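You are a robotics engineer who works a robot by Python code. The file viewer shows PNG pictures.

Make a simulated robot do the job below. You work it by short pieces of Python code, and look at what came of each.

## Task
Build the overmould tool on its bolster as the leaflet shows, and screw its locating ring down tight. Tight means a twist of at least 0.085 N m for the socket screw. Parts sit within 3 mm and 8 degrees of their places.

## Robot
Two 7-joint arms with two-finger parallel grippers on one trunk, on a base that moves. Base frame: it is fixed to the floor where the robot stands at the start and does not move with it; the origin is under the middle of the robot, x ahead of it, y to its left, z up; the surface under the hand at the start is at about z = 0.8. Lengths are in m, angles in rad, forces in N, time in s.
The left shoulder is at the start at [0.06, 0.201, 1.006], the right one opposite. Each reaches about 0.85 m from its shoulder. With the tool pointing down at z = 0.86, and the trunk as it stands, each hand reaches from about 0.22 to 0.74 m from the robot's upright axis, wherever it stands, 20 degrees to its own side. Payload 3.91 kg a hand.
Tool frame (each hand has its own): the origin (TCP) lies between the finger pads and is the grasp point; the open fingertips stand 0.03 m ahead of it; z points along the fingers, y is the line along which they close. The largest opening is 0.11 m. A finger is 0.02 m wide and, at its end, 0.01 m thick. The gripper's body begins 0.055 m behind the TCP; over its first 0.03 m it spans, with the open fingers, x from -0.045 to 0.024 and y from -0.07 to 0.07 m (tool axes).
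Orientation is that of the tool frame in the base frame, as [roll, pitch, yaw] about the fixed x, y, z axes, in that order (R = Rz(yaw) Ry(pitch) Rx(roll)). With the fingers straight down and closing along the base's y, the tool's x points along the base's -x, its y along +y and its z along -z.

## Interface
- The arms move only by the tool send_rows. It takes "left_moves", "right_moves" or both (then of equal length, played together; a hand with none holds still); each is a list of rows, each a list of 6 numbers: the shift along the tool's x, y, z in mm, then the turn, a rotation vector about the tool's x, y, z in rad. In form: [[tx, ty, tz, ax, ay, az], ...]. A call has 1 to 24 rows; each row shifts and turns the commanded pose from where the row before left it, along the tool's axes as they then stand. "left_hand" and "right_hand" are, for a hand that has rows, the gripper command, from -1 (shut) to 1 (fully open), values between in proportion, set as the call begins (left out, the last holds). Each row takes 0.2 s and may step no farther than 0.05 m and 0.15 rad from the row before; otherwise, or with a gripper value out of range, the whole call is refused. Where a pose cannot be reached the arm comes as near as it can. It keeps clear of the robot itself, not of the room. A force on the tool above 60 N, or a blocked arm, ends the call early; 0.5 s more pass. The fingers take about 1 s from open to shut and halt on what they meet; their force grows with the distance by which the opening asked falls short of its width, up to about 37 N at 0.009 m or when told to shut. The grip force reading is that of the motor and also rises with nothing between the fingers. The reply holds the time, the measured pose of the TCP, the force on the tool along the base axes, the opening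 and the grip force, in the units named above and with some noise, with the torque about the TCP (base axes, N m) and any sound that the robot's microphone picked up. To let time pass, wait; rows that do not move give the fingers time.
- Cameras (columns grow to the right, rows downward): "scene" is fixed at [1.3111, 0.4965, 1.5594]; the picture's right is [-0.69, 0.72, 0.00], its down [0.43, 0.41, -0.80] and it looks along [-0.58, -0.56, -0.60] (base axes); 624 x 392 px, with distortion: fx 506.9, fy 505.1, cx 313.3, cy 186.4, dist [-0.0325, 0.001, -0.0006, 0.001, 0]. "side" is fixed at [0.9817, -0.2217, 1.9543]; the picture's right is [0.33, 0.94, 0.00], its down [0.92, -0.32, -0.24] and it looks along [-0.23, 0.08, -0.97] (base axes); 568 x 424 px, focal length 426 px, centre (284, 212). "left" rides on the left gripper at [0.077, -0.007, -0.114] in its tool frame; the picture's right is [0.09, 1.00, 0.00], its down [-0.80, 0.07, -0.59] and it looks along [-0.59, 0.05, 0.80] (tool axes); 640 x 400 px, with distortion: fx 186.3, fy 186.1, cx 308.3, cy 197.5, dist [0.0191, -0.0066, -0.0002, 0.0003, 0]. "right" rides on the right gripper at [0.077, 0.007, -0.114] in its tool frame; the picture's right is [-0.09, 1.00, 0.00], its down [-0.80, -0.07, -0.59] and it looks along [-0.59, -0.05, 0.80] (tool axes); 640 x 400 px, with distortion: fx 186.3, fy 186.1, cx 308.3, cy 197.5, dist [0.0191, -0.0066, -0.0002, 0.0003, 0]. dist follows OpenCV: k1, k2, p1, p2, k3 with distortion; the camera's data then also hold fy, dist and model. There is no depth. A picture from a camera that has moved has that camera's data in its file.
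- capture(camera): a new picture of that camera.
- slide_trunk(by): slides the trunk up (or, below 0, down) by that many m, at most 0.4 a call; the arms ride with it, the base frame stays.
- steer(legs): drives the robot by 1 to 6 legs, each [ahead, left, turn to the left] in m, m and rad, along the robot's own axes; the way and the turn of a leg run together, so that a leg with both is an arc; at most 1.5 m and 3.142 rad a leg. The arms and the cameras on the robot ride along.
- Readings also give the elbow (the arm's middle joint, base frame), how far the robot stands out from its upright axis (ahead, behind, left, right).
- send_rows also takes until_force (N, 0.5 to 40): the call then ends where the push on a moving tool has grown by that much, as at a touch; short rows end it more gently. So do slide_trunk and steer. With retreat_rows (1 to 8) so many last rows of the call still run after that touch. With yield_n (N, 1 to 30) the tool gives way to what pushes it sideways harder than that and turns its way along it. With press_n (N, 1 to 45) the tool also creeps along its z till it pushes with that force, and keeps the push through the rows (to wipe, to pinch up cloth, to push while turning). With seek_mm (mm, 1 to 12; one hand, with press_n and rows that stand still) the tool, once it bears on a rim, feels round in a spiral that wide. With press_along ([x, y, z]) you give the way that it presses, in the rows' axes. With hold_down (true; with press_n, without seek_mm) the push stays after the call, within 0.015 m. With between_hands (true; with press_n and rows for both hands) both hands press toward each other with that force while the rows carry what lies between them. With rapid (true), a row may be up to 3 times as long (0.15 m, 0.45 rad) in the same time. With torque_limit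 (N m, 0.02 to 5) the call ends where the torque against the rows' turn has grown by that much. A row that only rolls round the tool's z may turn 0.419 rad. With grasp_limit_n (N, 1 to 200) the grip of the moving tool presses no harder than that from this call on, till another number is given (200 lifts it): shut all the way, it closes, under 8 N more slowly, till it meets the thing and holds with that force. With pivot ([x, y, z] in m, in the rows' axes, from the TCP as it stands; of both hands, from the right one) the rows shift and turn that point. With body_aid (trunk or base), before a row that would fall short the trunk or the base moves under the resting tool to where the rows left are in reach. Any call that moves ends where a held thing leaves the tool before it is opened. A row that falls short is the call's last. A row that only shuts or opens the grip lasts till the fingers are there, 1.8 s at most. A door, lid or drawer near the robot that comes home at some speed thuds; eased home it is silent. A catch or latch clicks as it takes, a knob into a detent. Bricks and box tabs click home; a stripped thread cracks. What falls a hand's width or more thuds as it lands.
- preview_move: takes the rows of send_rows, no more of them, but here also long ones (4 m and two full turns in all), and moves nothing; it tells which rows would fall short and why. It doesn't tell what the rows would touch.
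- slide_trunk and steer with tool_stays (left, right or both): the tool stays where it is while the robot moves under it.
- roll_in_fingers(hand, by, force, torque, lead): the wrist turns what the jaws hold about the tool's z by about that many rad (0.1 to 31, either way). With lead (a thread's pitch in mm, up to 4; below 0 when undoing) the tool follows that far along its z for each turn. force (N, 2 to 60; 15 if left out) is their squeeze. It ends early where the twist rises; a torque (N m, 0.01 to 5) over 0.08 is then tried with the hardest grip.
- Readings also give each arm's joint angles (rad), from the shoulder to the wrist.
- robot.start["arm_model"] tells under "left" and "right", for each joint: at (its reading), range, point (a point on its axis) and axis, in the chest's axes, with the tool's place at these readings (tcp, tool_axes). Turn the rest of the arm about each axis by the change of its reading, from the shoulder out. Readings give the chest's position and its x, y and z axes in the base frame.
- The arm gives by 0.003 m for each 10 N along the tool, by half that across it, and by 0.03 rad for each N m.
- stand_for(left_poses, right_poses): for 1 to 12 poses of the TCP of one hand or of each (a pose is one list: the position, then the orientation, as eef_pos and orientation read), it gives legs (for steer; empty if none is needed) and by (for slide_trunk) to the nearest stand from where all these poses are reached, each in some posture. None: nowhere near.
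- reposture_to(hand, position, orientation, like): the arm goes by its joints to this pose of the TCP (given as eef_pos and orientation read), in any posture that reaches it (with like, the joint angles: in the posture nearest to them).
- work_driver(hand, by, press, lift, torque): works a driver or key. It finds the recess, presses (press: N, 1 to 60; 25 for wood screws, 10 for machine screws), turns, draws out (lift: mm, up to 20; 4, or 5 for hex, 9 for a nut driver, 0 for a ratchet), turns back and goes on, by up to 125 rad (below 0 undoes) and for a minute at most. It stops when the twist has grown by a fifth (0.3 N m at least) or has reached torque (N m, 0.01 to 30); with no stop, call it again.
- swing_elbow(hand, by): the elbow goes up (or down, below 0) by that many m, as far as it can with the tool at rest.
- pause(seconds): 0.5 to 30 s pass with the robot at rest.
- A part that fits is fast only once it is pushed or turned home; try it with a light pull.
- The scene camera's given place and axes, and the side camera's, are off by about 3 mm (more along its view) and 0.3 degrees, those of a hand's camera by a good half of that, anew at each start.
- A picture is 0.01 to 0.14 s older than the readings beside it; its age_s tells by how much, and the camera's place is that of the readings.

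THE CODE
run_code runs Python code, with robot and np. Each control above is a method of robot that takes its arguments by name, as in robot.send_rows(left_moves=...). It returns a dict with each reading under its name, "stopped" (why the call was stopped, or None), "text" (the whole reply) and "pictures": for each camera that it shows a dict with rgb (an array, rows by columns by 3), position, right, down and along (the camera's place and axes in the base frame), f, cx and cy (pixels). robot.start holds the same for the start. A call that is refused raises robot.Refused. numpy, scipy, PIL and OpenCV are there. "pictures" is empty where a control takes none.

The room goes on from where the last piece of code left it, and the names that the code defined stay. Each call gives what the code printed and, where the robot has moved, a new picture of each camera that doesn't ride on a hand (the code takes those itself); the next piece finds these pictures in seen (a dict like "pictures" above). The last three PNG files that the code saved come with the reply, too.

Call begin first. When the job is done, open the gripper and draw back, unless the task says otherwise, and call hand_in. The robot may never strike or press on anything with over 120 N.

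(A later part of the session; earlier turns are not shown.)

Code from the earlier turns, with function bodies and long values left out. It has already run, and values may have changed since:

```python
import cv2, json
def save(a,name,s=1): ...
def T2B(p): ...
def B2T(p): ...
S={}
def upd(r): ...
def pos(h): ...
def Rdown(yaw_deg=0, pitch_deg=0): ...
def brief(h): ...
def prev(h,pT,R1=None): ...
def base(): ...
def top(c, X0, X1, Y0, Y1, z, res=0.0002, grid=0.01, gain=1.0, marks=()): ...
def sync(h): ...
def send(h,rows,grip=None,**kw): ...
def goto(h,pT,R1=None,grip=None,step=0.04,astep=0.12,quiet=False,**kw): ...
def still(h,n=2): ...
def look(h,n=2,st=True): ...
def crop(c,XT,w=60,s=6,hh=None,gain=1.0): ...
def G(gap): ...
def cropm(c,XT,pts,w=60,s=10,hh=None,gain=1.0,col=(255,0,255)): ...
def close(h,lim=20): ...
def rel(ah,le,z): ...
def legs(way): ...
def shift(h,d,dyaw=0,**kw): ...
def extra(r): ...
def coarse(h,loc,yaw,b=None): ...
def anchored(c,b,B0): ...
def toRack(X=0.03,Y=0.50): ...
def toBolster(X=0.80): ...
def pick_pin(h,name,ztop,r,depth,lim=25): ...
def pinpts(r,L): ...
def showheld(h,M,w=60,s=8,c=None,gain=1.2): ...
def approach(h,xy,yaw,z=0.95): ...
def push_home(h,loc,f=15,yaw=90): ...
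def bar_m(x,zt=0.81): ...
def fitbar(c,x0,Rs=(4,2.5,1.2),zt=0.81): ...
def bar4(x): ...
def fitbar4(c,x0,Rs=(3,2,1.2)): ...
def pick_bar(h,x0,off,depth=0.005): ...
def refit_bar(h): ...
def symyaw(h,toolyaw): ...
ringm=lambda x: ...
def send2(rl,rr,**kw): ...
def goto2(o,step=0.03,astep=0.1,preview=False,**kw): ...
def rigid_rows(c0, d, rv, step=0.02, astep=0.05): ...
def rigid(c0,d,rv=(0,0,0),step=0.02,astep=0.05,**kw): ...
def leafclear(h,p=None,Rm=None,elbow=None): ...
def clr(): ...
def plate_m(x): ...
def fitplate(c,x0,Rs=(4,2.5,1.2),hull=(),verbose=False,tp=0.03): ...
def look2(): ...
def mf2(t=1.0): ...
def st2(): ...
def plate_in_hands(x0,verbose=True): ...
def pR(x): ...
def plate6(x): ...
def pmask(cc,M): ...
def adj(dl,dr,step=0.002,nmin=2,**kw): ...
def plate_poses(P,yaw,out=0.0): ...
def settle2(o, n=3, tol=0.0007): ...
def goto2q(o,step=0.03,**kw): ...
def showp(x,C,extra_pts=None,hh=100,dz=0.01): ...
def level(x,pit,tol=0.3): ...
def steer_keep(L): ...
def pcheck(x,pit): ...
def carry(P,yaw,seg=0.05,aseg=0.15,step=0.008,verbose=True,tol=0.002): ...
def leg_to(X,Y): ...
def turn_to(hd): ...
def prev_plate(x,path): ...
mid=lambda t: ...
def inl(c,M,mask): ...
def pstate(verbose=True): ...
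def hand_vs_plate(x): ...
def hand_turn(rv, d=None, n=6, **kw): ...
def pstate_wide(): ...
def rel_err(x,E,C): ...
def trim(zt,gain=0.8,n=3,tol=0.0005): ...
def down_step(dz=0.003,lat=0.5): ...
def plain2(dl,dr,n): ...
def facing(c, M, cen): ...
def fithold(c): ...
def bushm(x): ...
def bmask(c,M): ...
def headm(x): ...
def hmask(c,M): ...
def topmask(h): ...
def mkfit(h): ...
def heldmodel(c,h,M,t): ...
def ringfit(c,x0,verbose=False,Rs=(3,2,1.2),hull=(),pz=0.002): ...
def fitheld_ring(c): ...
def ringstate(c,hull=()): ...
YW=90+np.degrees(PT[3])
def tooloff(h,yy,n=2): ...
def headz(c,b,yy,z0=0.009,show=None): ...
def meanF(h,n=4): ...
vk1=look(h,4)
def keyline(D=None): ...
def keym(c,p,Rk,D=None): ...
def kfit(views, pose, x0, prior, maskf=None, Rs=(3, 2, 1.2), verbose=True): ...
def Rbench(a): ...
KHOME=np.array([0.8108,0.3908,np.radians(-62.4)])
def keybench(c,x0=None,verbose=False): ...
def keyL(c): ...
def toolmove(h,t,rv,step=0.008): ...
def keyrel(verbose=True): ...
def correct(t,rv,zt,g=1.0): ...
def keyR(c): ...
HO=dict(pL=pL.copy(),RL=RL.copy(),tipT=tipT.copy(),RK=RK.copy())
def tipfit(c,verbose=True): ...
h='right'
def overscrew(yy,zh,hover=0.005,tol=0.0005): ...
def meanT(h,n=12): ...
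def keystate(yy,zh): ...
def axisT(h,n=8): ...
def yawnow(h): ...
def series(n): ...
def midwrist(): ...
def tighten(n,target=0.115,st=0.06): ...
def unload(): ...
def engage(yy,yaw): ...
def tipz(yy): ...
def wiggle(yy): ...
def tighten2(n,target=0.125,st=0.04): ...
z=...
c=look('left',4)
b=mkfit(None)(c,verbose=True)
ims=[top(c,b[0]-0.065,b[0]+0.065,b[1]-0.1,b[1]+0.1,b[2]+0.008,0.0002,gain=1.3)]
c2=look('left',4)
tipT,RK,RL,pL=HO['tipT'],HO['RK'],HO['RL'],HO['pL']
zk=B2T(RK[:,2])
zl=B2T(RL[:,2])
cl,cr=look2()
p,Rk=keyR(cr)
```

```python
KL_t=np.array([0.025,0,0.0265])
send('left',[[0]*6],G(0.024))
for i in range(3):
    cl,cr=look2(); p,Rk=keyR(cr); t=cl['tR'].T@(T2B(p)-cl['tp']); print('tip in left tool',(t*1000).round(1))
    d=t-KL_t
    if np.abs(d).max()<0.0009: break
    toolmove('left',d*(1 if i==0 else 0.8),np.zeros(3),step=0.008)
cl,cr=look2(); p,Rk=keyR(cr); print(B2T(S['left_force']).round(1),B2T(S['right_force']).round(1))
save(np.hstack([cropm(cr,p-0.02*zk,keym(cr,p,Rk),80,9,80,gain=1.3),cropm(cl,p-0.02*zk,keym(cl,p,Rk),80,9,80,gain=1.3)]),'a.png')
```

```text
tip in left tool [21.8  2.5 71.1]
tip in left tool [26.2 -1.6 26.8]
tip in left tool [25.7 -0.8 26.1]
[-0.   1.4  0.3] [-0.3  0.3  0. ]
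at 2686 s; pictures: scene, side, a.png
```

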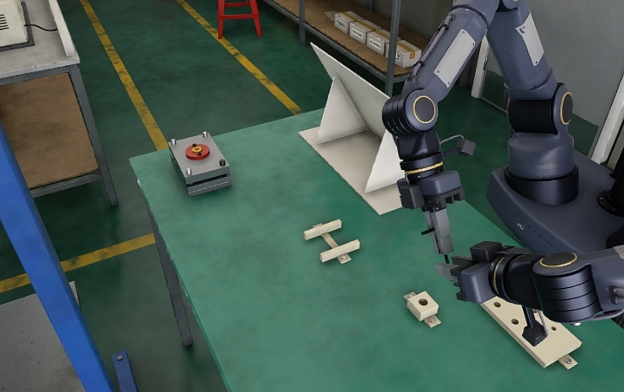

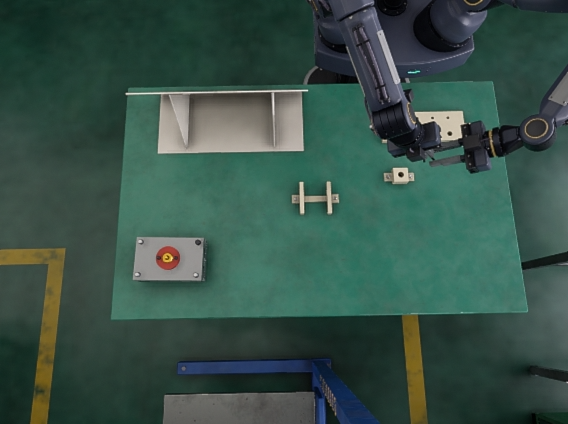

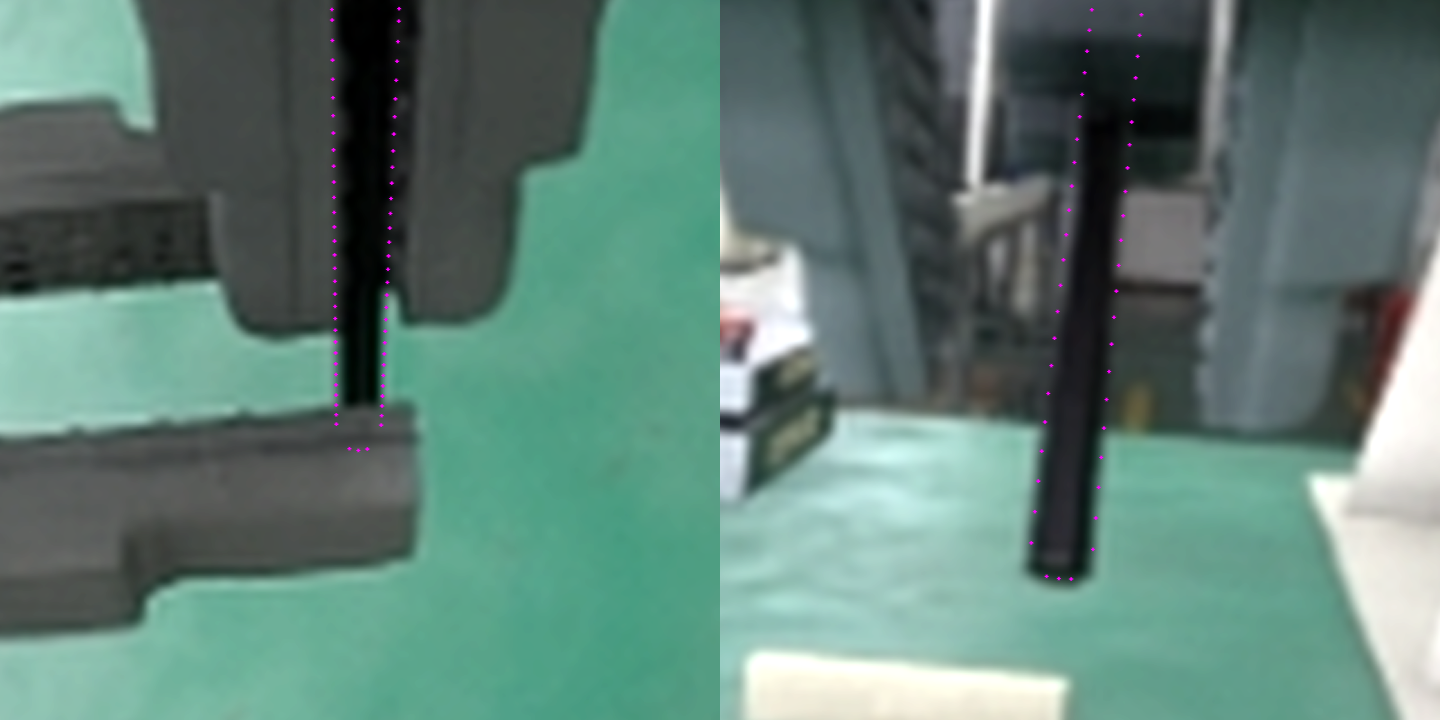

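```python
toolmove('left',np.array([0,-0.0004,-0.0015]),np.zeros(3))
send('left',[[0]*6]*2,G(0.012)); close('left',30); print(B2T(S['left_force']).round(1),B2T(S['right_force']).round(1))
assert 0.002<S['left_finger_gap']<0.0065
send('right',[[0]*6]*3,G(0.03)); still('right',1); print(brief('left'),brief('right'))
toolmove('right',np.array([0,0,-0.07]),np.zeros(3),step=0.012)
cl,cr=look2(); p,Rk=keyL(cl)
save(np.hstack([cropm(cr,p-0.04*zk,keym(cr,p,Rk),110,7,110,gain=1.3),cropm(cl,p-0.04*zk,keym(cl,p,Rk),110,7,110,gain=1.3)]),'a.png')
```

```text
closed left T=[0.6205 0.4848 0.9733] yaw=-89.9 z=[ 0.001 -0.819 -0.574] F=[-0.1 -0.1  0.8] gap=0.0046 g=35.6
[-0.1 -0.1  0.8] [0.4 0.6 0.3]
left T=[0.6204 0.4851 0.9735] yaw=-89.8 z=[ 0.002 -0.82  -0.572] F=[-0.6 -1.4 -0.5] gap=0.0046 g=35.0 right T=[0.6211 0.4344 0.9994] yaw=-0.0 z=[ 0.002  0.57  -0.822] F=[-1.  -0.6  0.4] gap=0.0303 g=0.1
at 2693 s; pictures: scene, side, a.png
```

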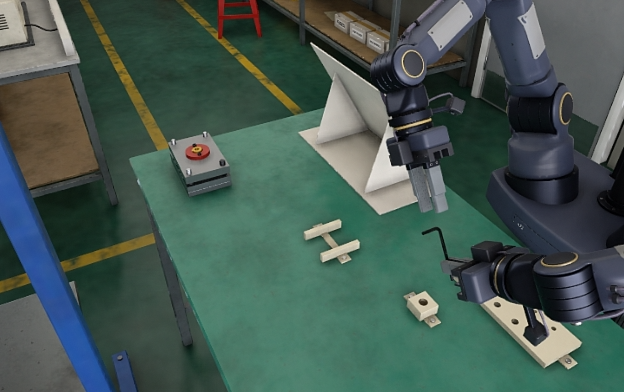

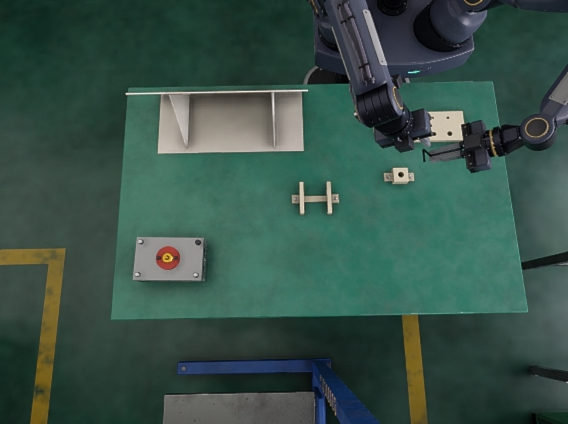

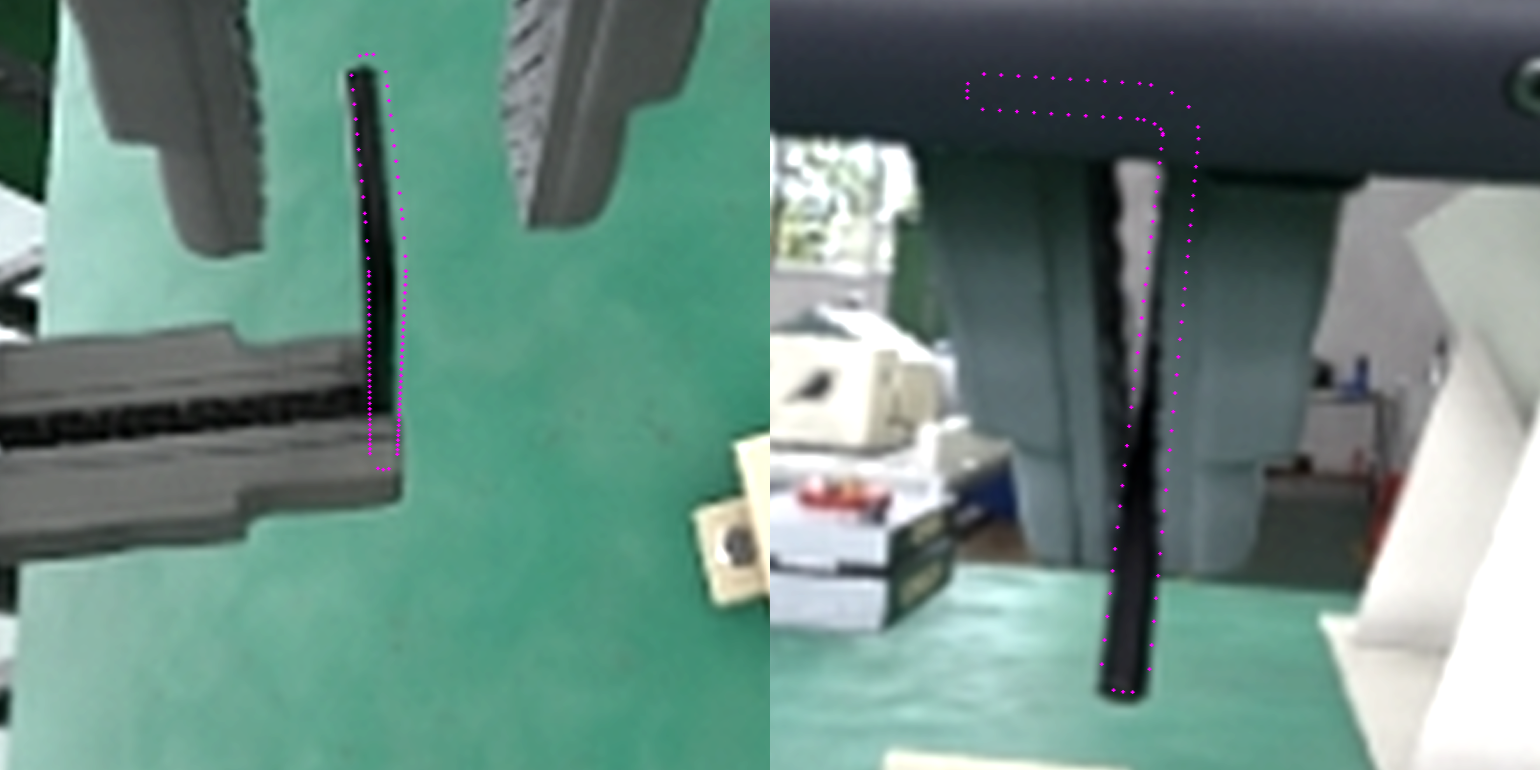

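```python
goto('right',tipT-0.21*zk,RK,quiet=True)
goto('right',(0.58,0.31,1.16),Rdown(0),quiet=True); goto('right',(0.48,0.28,1.17),quiet=True); clr()
h='left'
goto(h,(0.62,0.48,0.96),Rdown(-40),quiet=True,step=0.02,astep=0.08)
goto(h,(0.68,0.47,0.95),Rdown(40),quiet=True,step=0.02,astep=0.1)
u=Rbench(KHOME[2])[:,2]; pg=np.r_[KHOME[:2],0]-0.026*u
prev(h,(pg[0],pg[1],0.83),Rdown(117.6))
goto(h,(pg[0],pg[1],0.90),Rdown(117.6),step=0.02,astep=0.1)
goto(h,(pg[0],pg[1],0.842),step=0.012)
e=pg-B2T(pos(h)); e[2]=0; shift(h,e*0.8)
r=shift(h,[0,0,-0.017],step=0.001,until_force=2.5); print(brief(h),meanF(h,3))
sc=robot.capture(camera='scene')['pictures']['scene']['rgb']; save(cv2.resize(sc[300:392,290:420],None,fx=8,fy=8,interpolation=cv2.INTER_CUBIC),'b.png')
```

```text
leaflet clearance hand/arm {'left': array([0.326, 0.45 ]), 'right': array([0.111, 0.207])}
left hand would fall short: row 1 (row 1: joint 4 at its end (1 is at the shoulder); short by 0.006 m and 0.035 rad; no clear posture reaches the last pose from here; it does with the base 0.1 m ahead and 0.0 to the left; it does with the tool turned by [-0.157, -0.209, 0.0] rad about the base axes; with body_aid the robot looks for a place from which the rows are in reach)
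left T=[0.7899 0.4177 0.9038] yaw=112.6 z=[ 0.003 -0.002 -1.   ] F=[-1.1  0.2 -0.2] gap=0.0046 g=35.6 err 10.3mm 5.0deg
left T=[0.7965 0.416  0.8536] yaw=112.5 z=[ 0.004 -0.001 -1.   ] F=[-0.1 -0.   0.7] gap=0.0046 g=35.2 err 12.0mm 0.1deg
left T=[0.7968 0.4175 0.8359] yaw=112.5 z=[ 0.008 -0.004 -1.   ] F=[ 1.1 -0.4 -0.8] gap=0.0046 g=35.4 [-0.2631 -0.0963  0.08  ]
at 2715 s; pictures: scene, side, b.png
```

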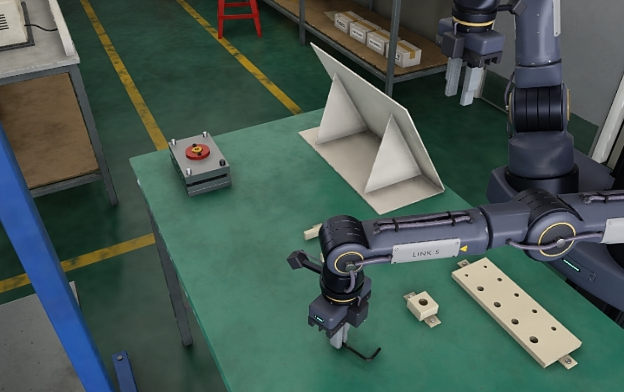

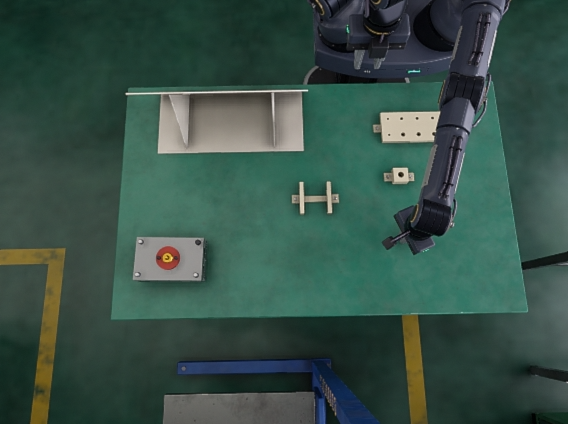

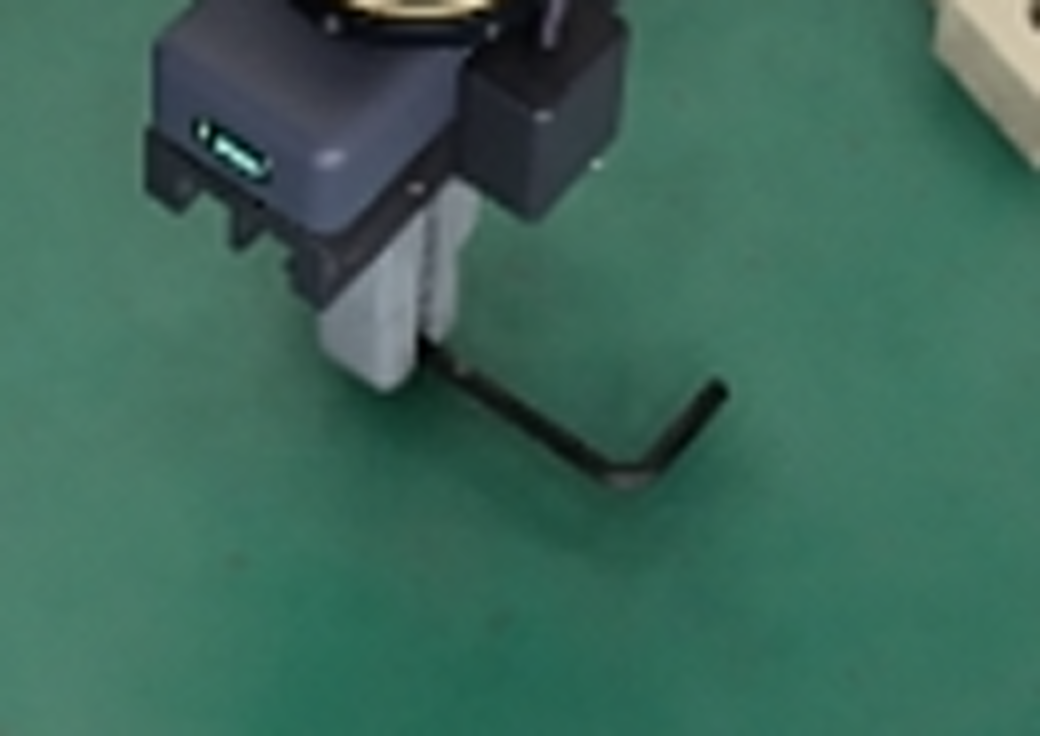

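```python
sync(h)
prev(h,(0.792,0.414,0.829),Rdown(117.6))
goto(h,(0.792,0.414,0.838),Rdown(117.6),step=0.004,astep=0.03)
r=shift(h,[0,0,-0.013],step=0.001,until_force=2.5); print(brief(h),meanF(h,3),np.round(S['left_joint angles'],2),extra(r))
```

```text
every row is in reach
left T=[0.794  0.4124 0.8397] yaw=117.6 z=[ 0.003  0.003 -1.   ] F=[ 0.3 -0.   0.3] gap=0.0046 g=34.8 err 3.1mm 0.2deg
STOPPED: stopped in row 13 (left hand): the force on the tool changed by as much as was asked; the commanded pose now lies on the row's line, as far along as the tool got
left T=[0.7926 0.4128 0.8302] yaw=117.6 z=[ 0.003  0.003 -1.   ] F=[-0.3 -0.4 -0.7] gap=0.0046 g=35.4 [-0.3981  0.0595  0.17  ] [-0.35  1.63 -0.52  0.1   0.19  1.53  2.39] ['stops so far: 2', "stopped in row 13 (left hand): the force on the tool changed by as much as was asked; the commanded pose now lies on the row's line, as far along as the tool got"]
at 2720 s; pictures: scene, side
```

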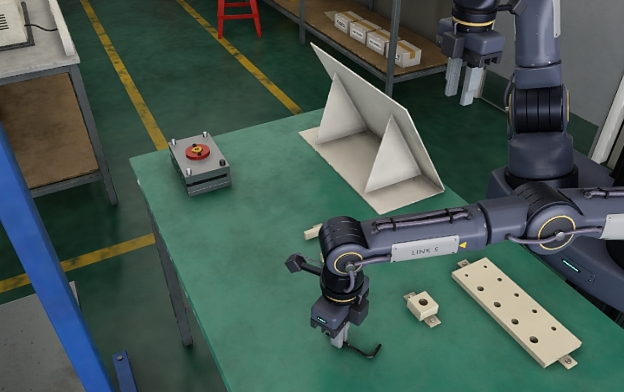

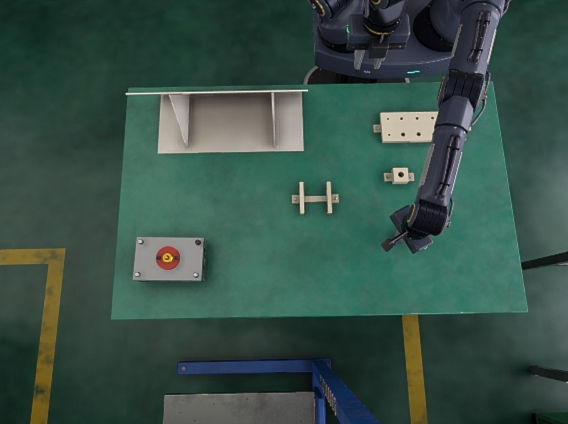

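```python
r=send(h,[[0]*6]*3,G(0.028)); still(h,2); print(extra(r))
sync(h); shift(h,[-0.001,0,0.015],step=0.004); shift(h,[-0.012,0.01,0.035],step=0.012)
send(h,[[0]*6]*3,G(0.10))
goto(h,(0.765,0.455,0.88),Rdown(117.6),quiet=True)
c=look(h,3)
x=keybench(c,np.r_[0.8047,0.3898,KHOME[2]],verbose=True); print('key off home mm',((x-KHOME)[:2]*1000).round(1),'deg',np.degrees(x[2]-KHOME[2]).round(1))
save(np.hstack([top(k,0.72,0.83,0.375,0.49,0.8025,0.0002,gain=1.6) for k in(vk1,c)]),'a.png')
goto(h,(0.70,0.50,0.98),Rdown(60),quiet=True)
goto(h,rel(0.38,0.2,1.15),Rdown(0),quiet=True)
legs([(-0.12,base()[1],0)])
goto('right',rel(0.36,-0.2,1.15),Rdown(0),grip=1,quiet=True); send('left',[[0]*6]*4,1)
r=upd(robot.pause(seconds=2)); print(brief('left'),brief('right')); clr()
```

```text
['stops so far: 2']
n [91] med|r| 0.18 inl 0.96
key off home mm [-5.9 -3.3] deg -0.5
base [-0.125  0.438 -0.618] stopped None
left T=[0.2602 0.6309 1.148 ] yaw=-0.3 z=[-0.    -0.001 -1.   ] F=[-0.2 -0.1  0.6] gap=0.1098 g=0.1 right T=[0.2303 0.2334 1.1505] yaw=0.1 z=[ 0.006  0.001 -1.   ] F=[-0.   0.1 -0.3] gap=0.1099 g=0.1
leaflet clearance hand/arm {'left': array([0.464, 0.537]), 'right': array([0.25 , 0.334])}
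at 2738 s; pictures: scene, side, a.png
```

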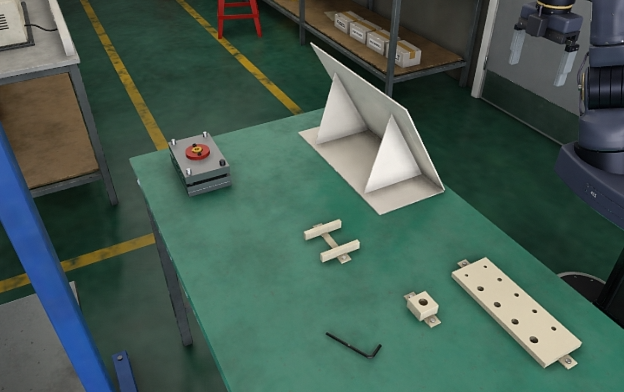

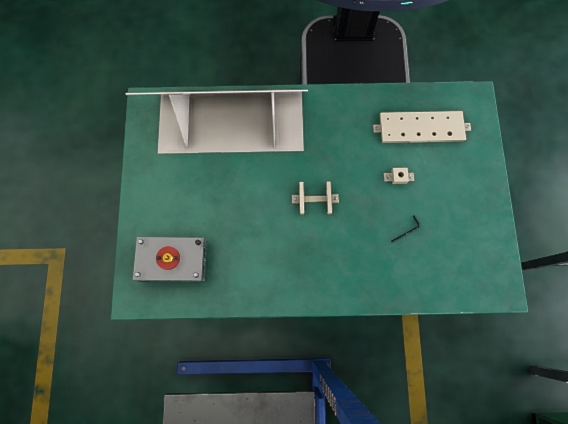

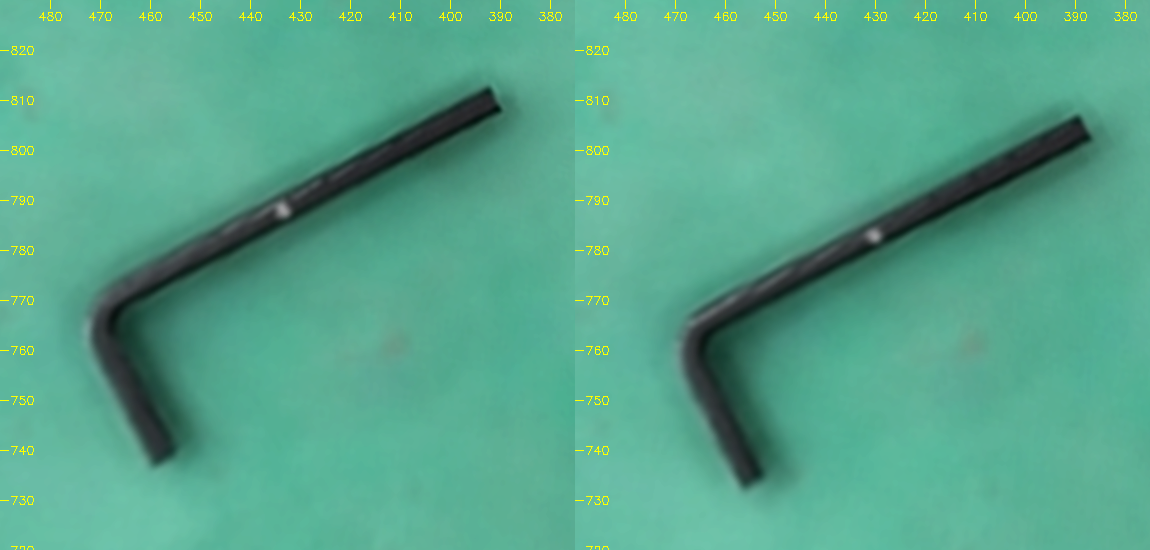

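```python
print(list(robot.start['pictures'].keys()))
rows=[]
for k in('scene','side'):
    a=robot.start['pictures'][k]['rgb']; b=robot.capture(camera=k)['pictures'][k]['rgb']
    im=np.hstack([a,b]); rows.append(cv2.resize(im,(1500,int(im.shape[0]*1500/im.shape[1]))))
save(np.vstack(rows),'a.png')
```

```text
['scene', 'right', 'left', 'side']
at 2738 s; pictures: a.png
```

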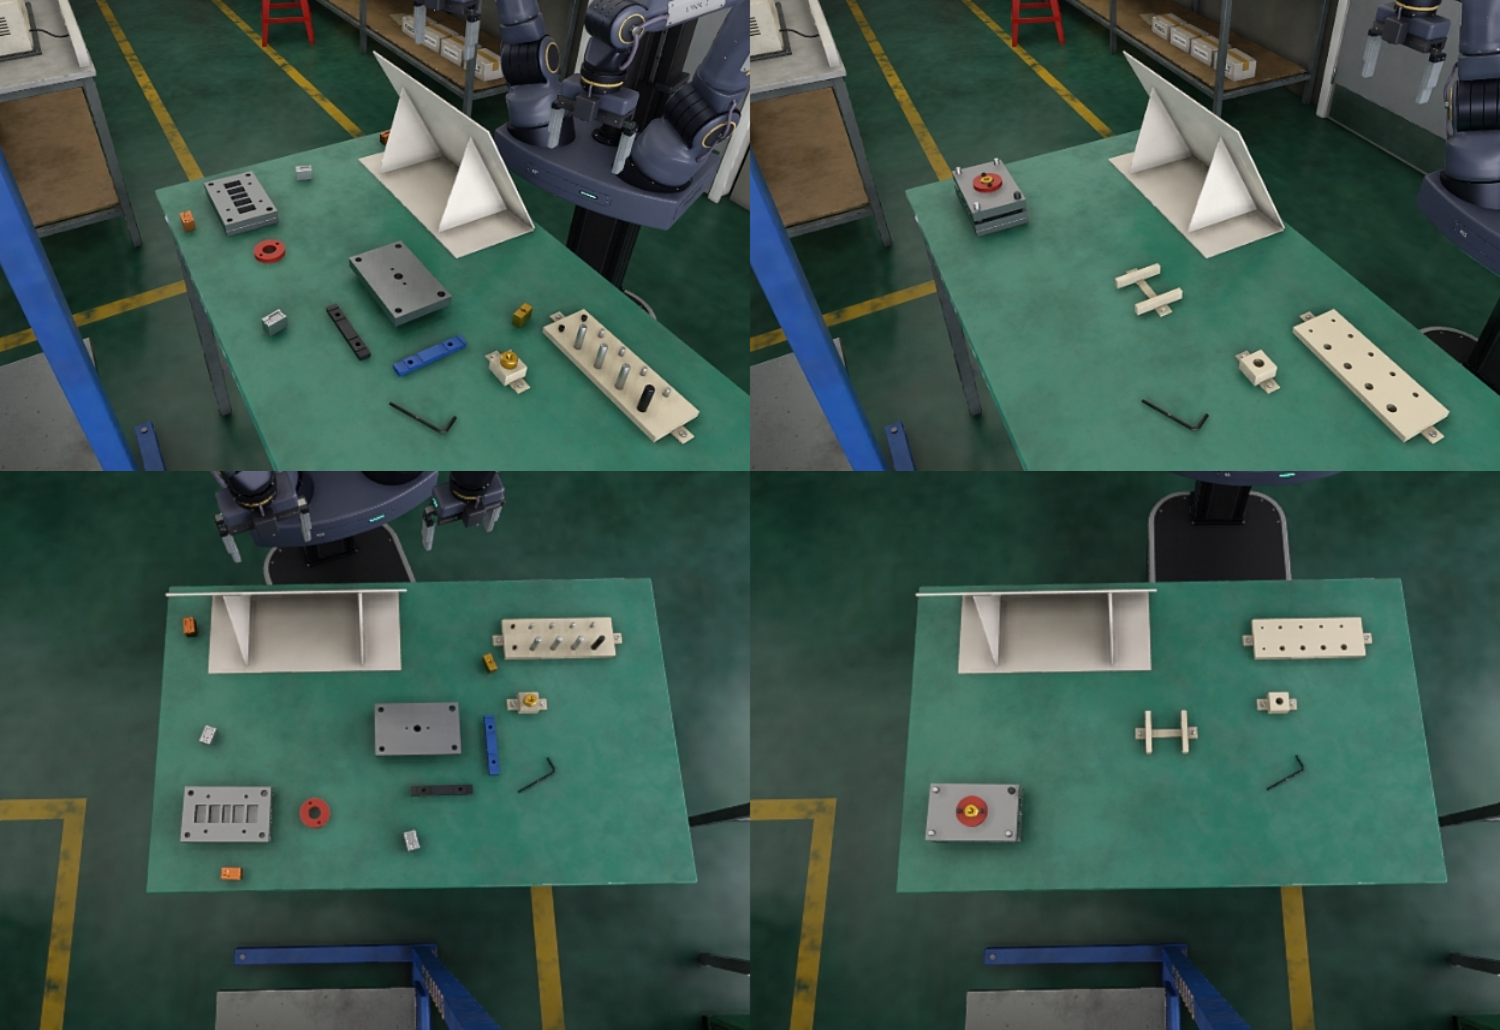

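Request:
hand_in()

```text
Handed in.
```

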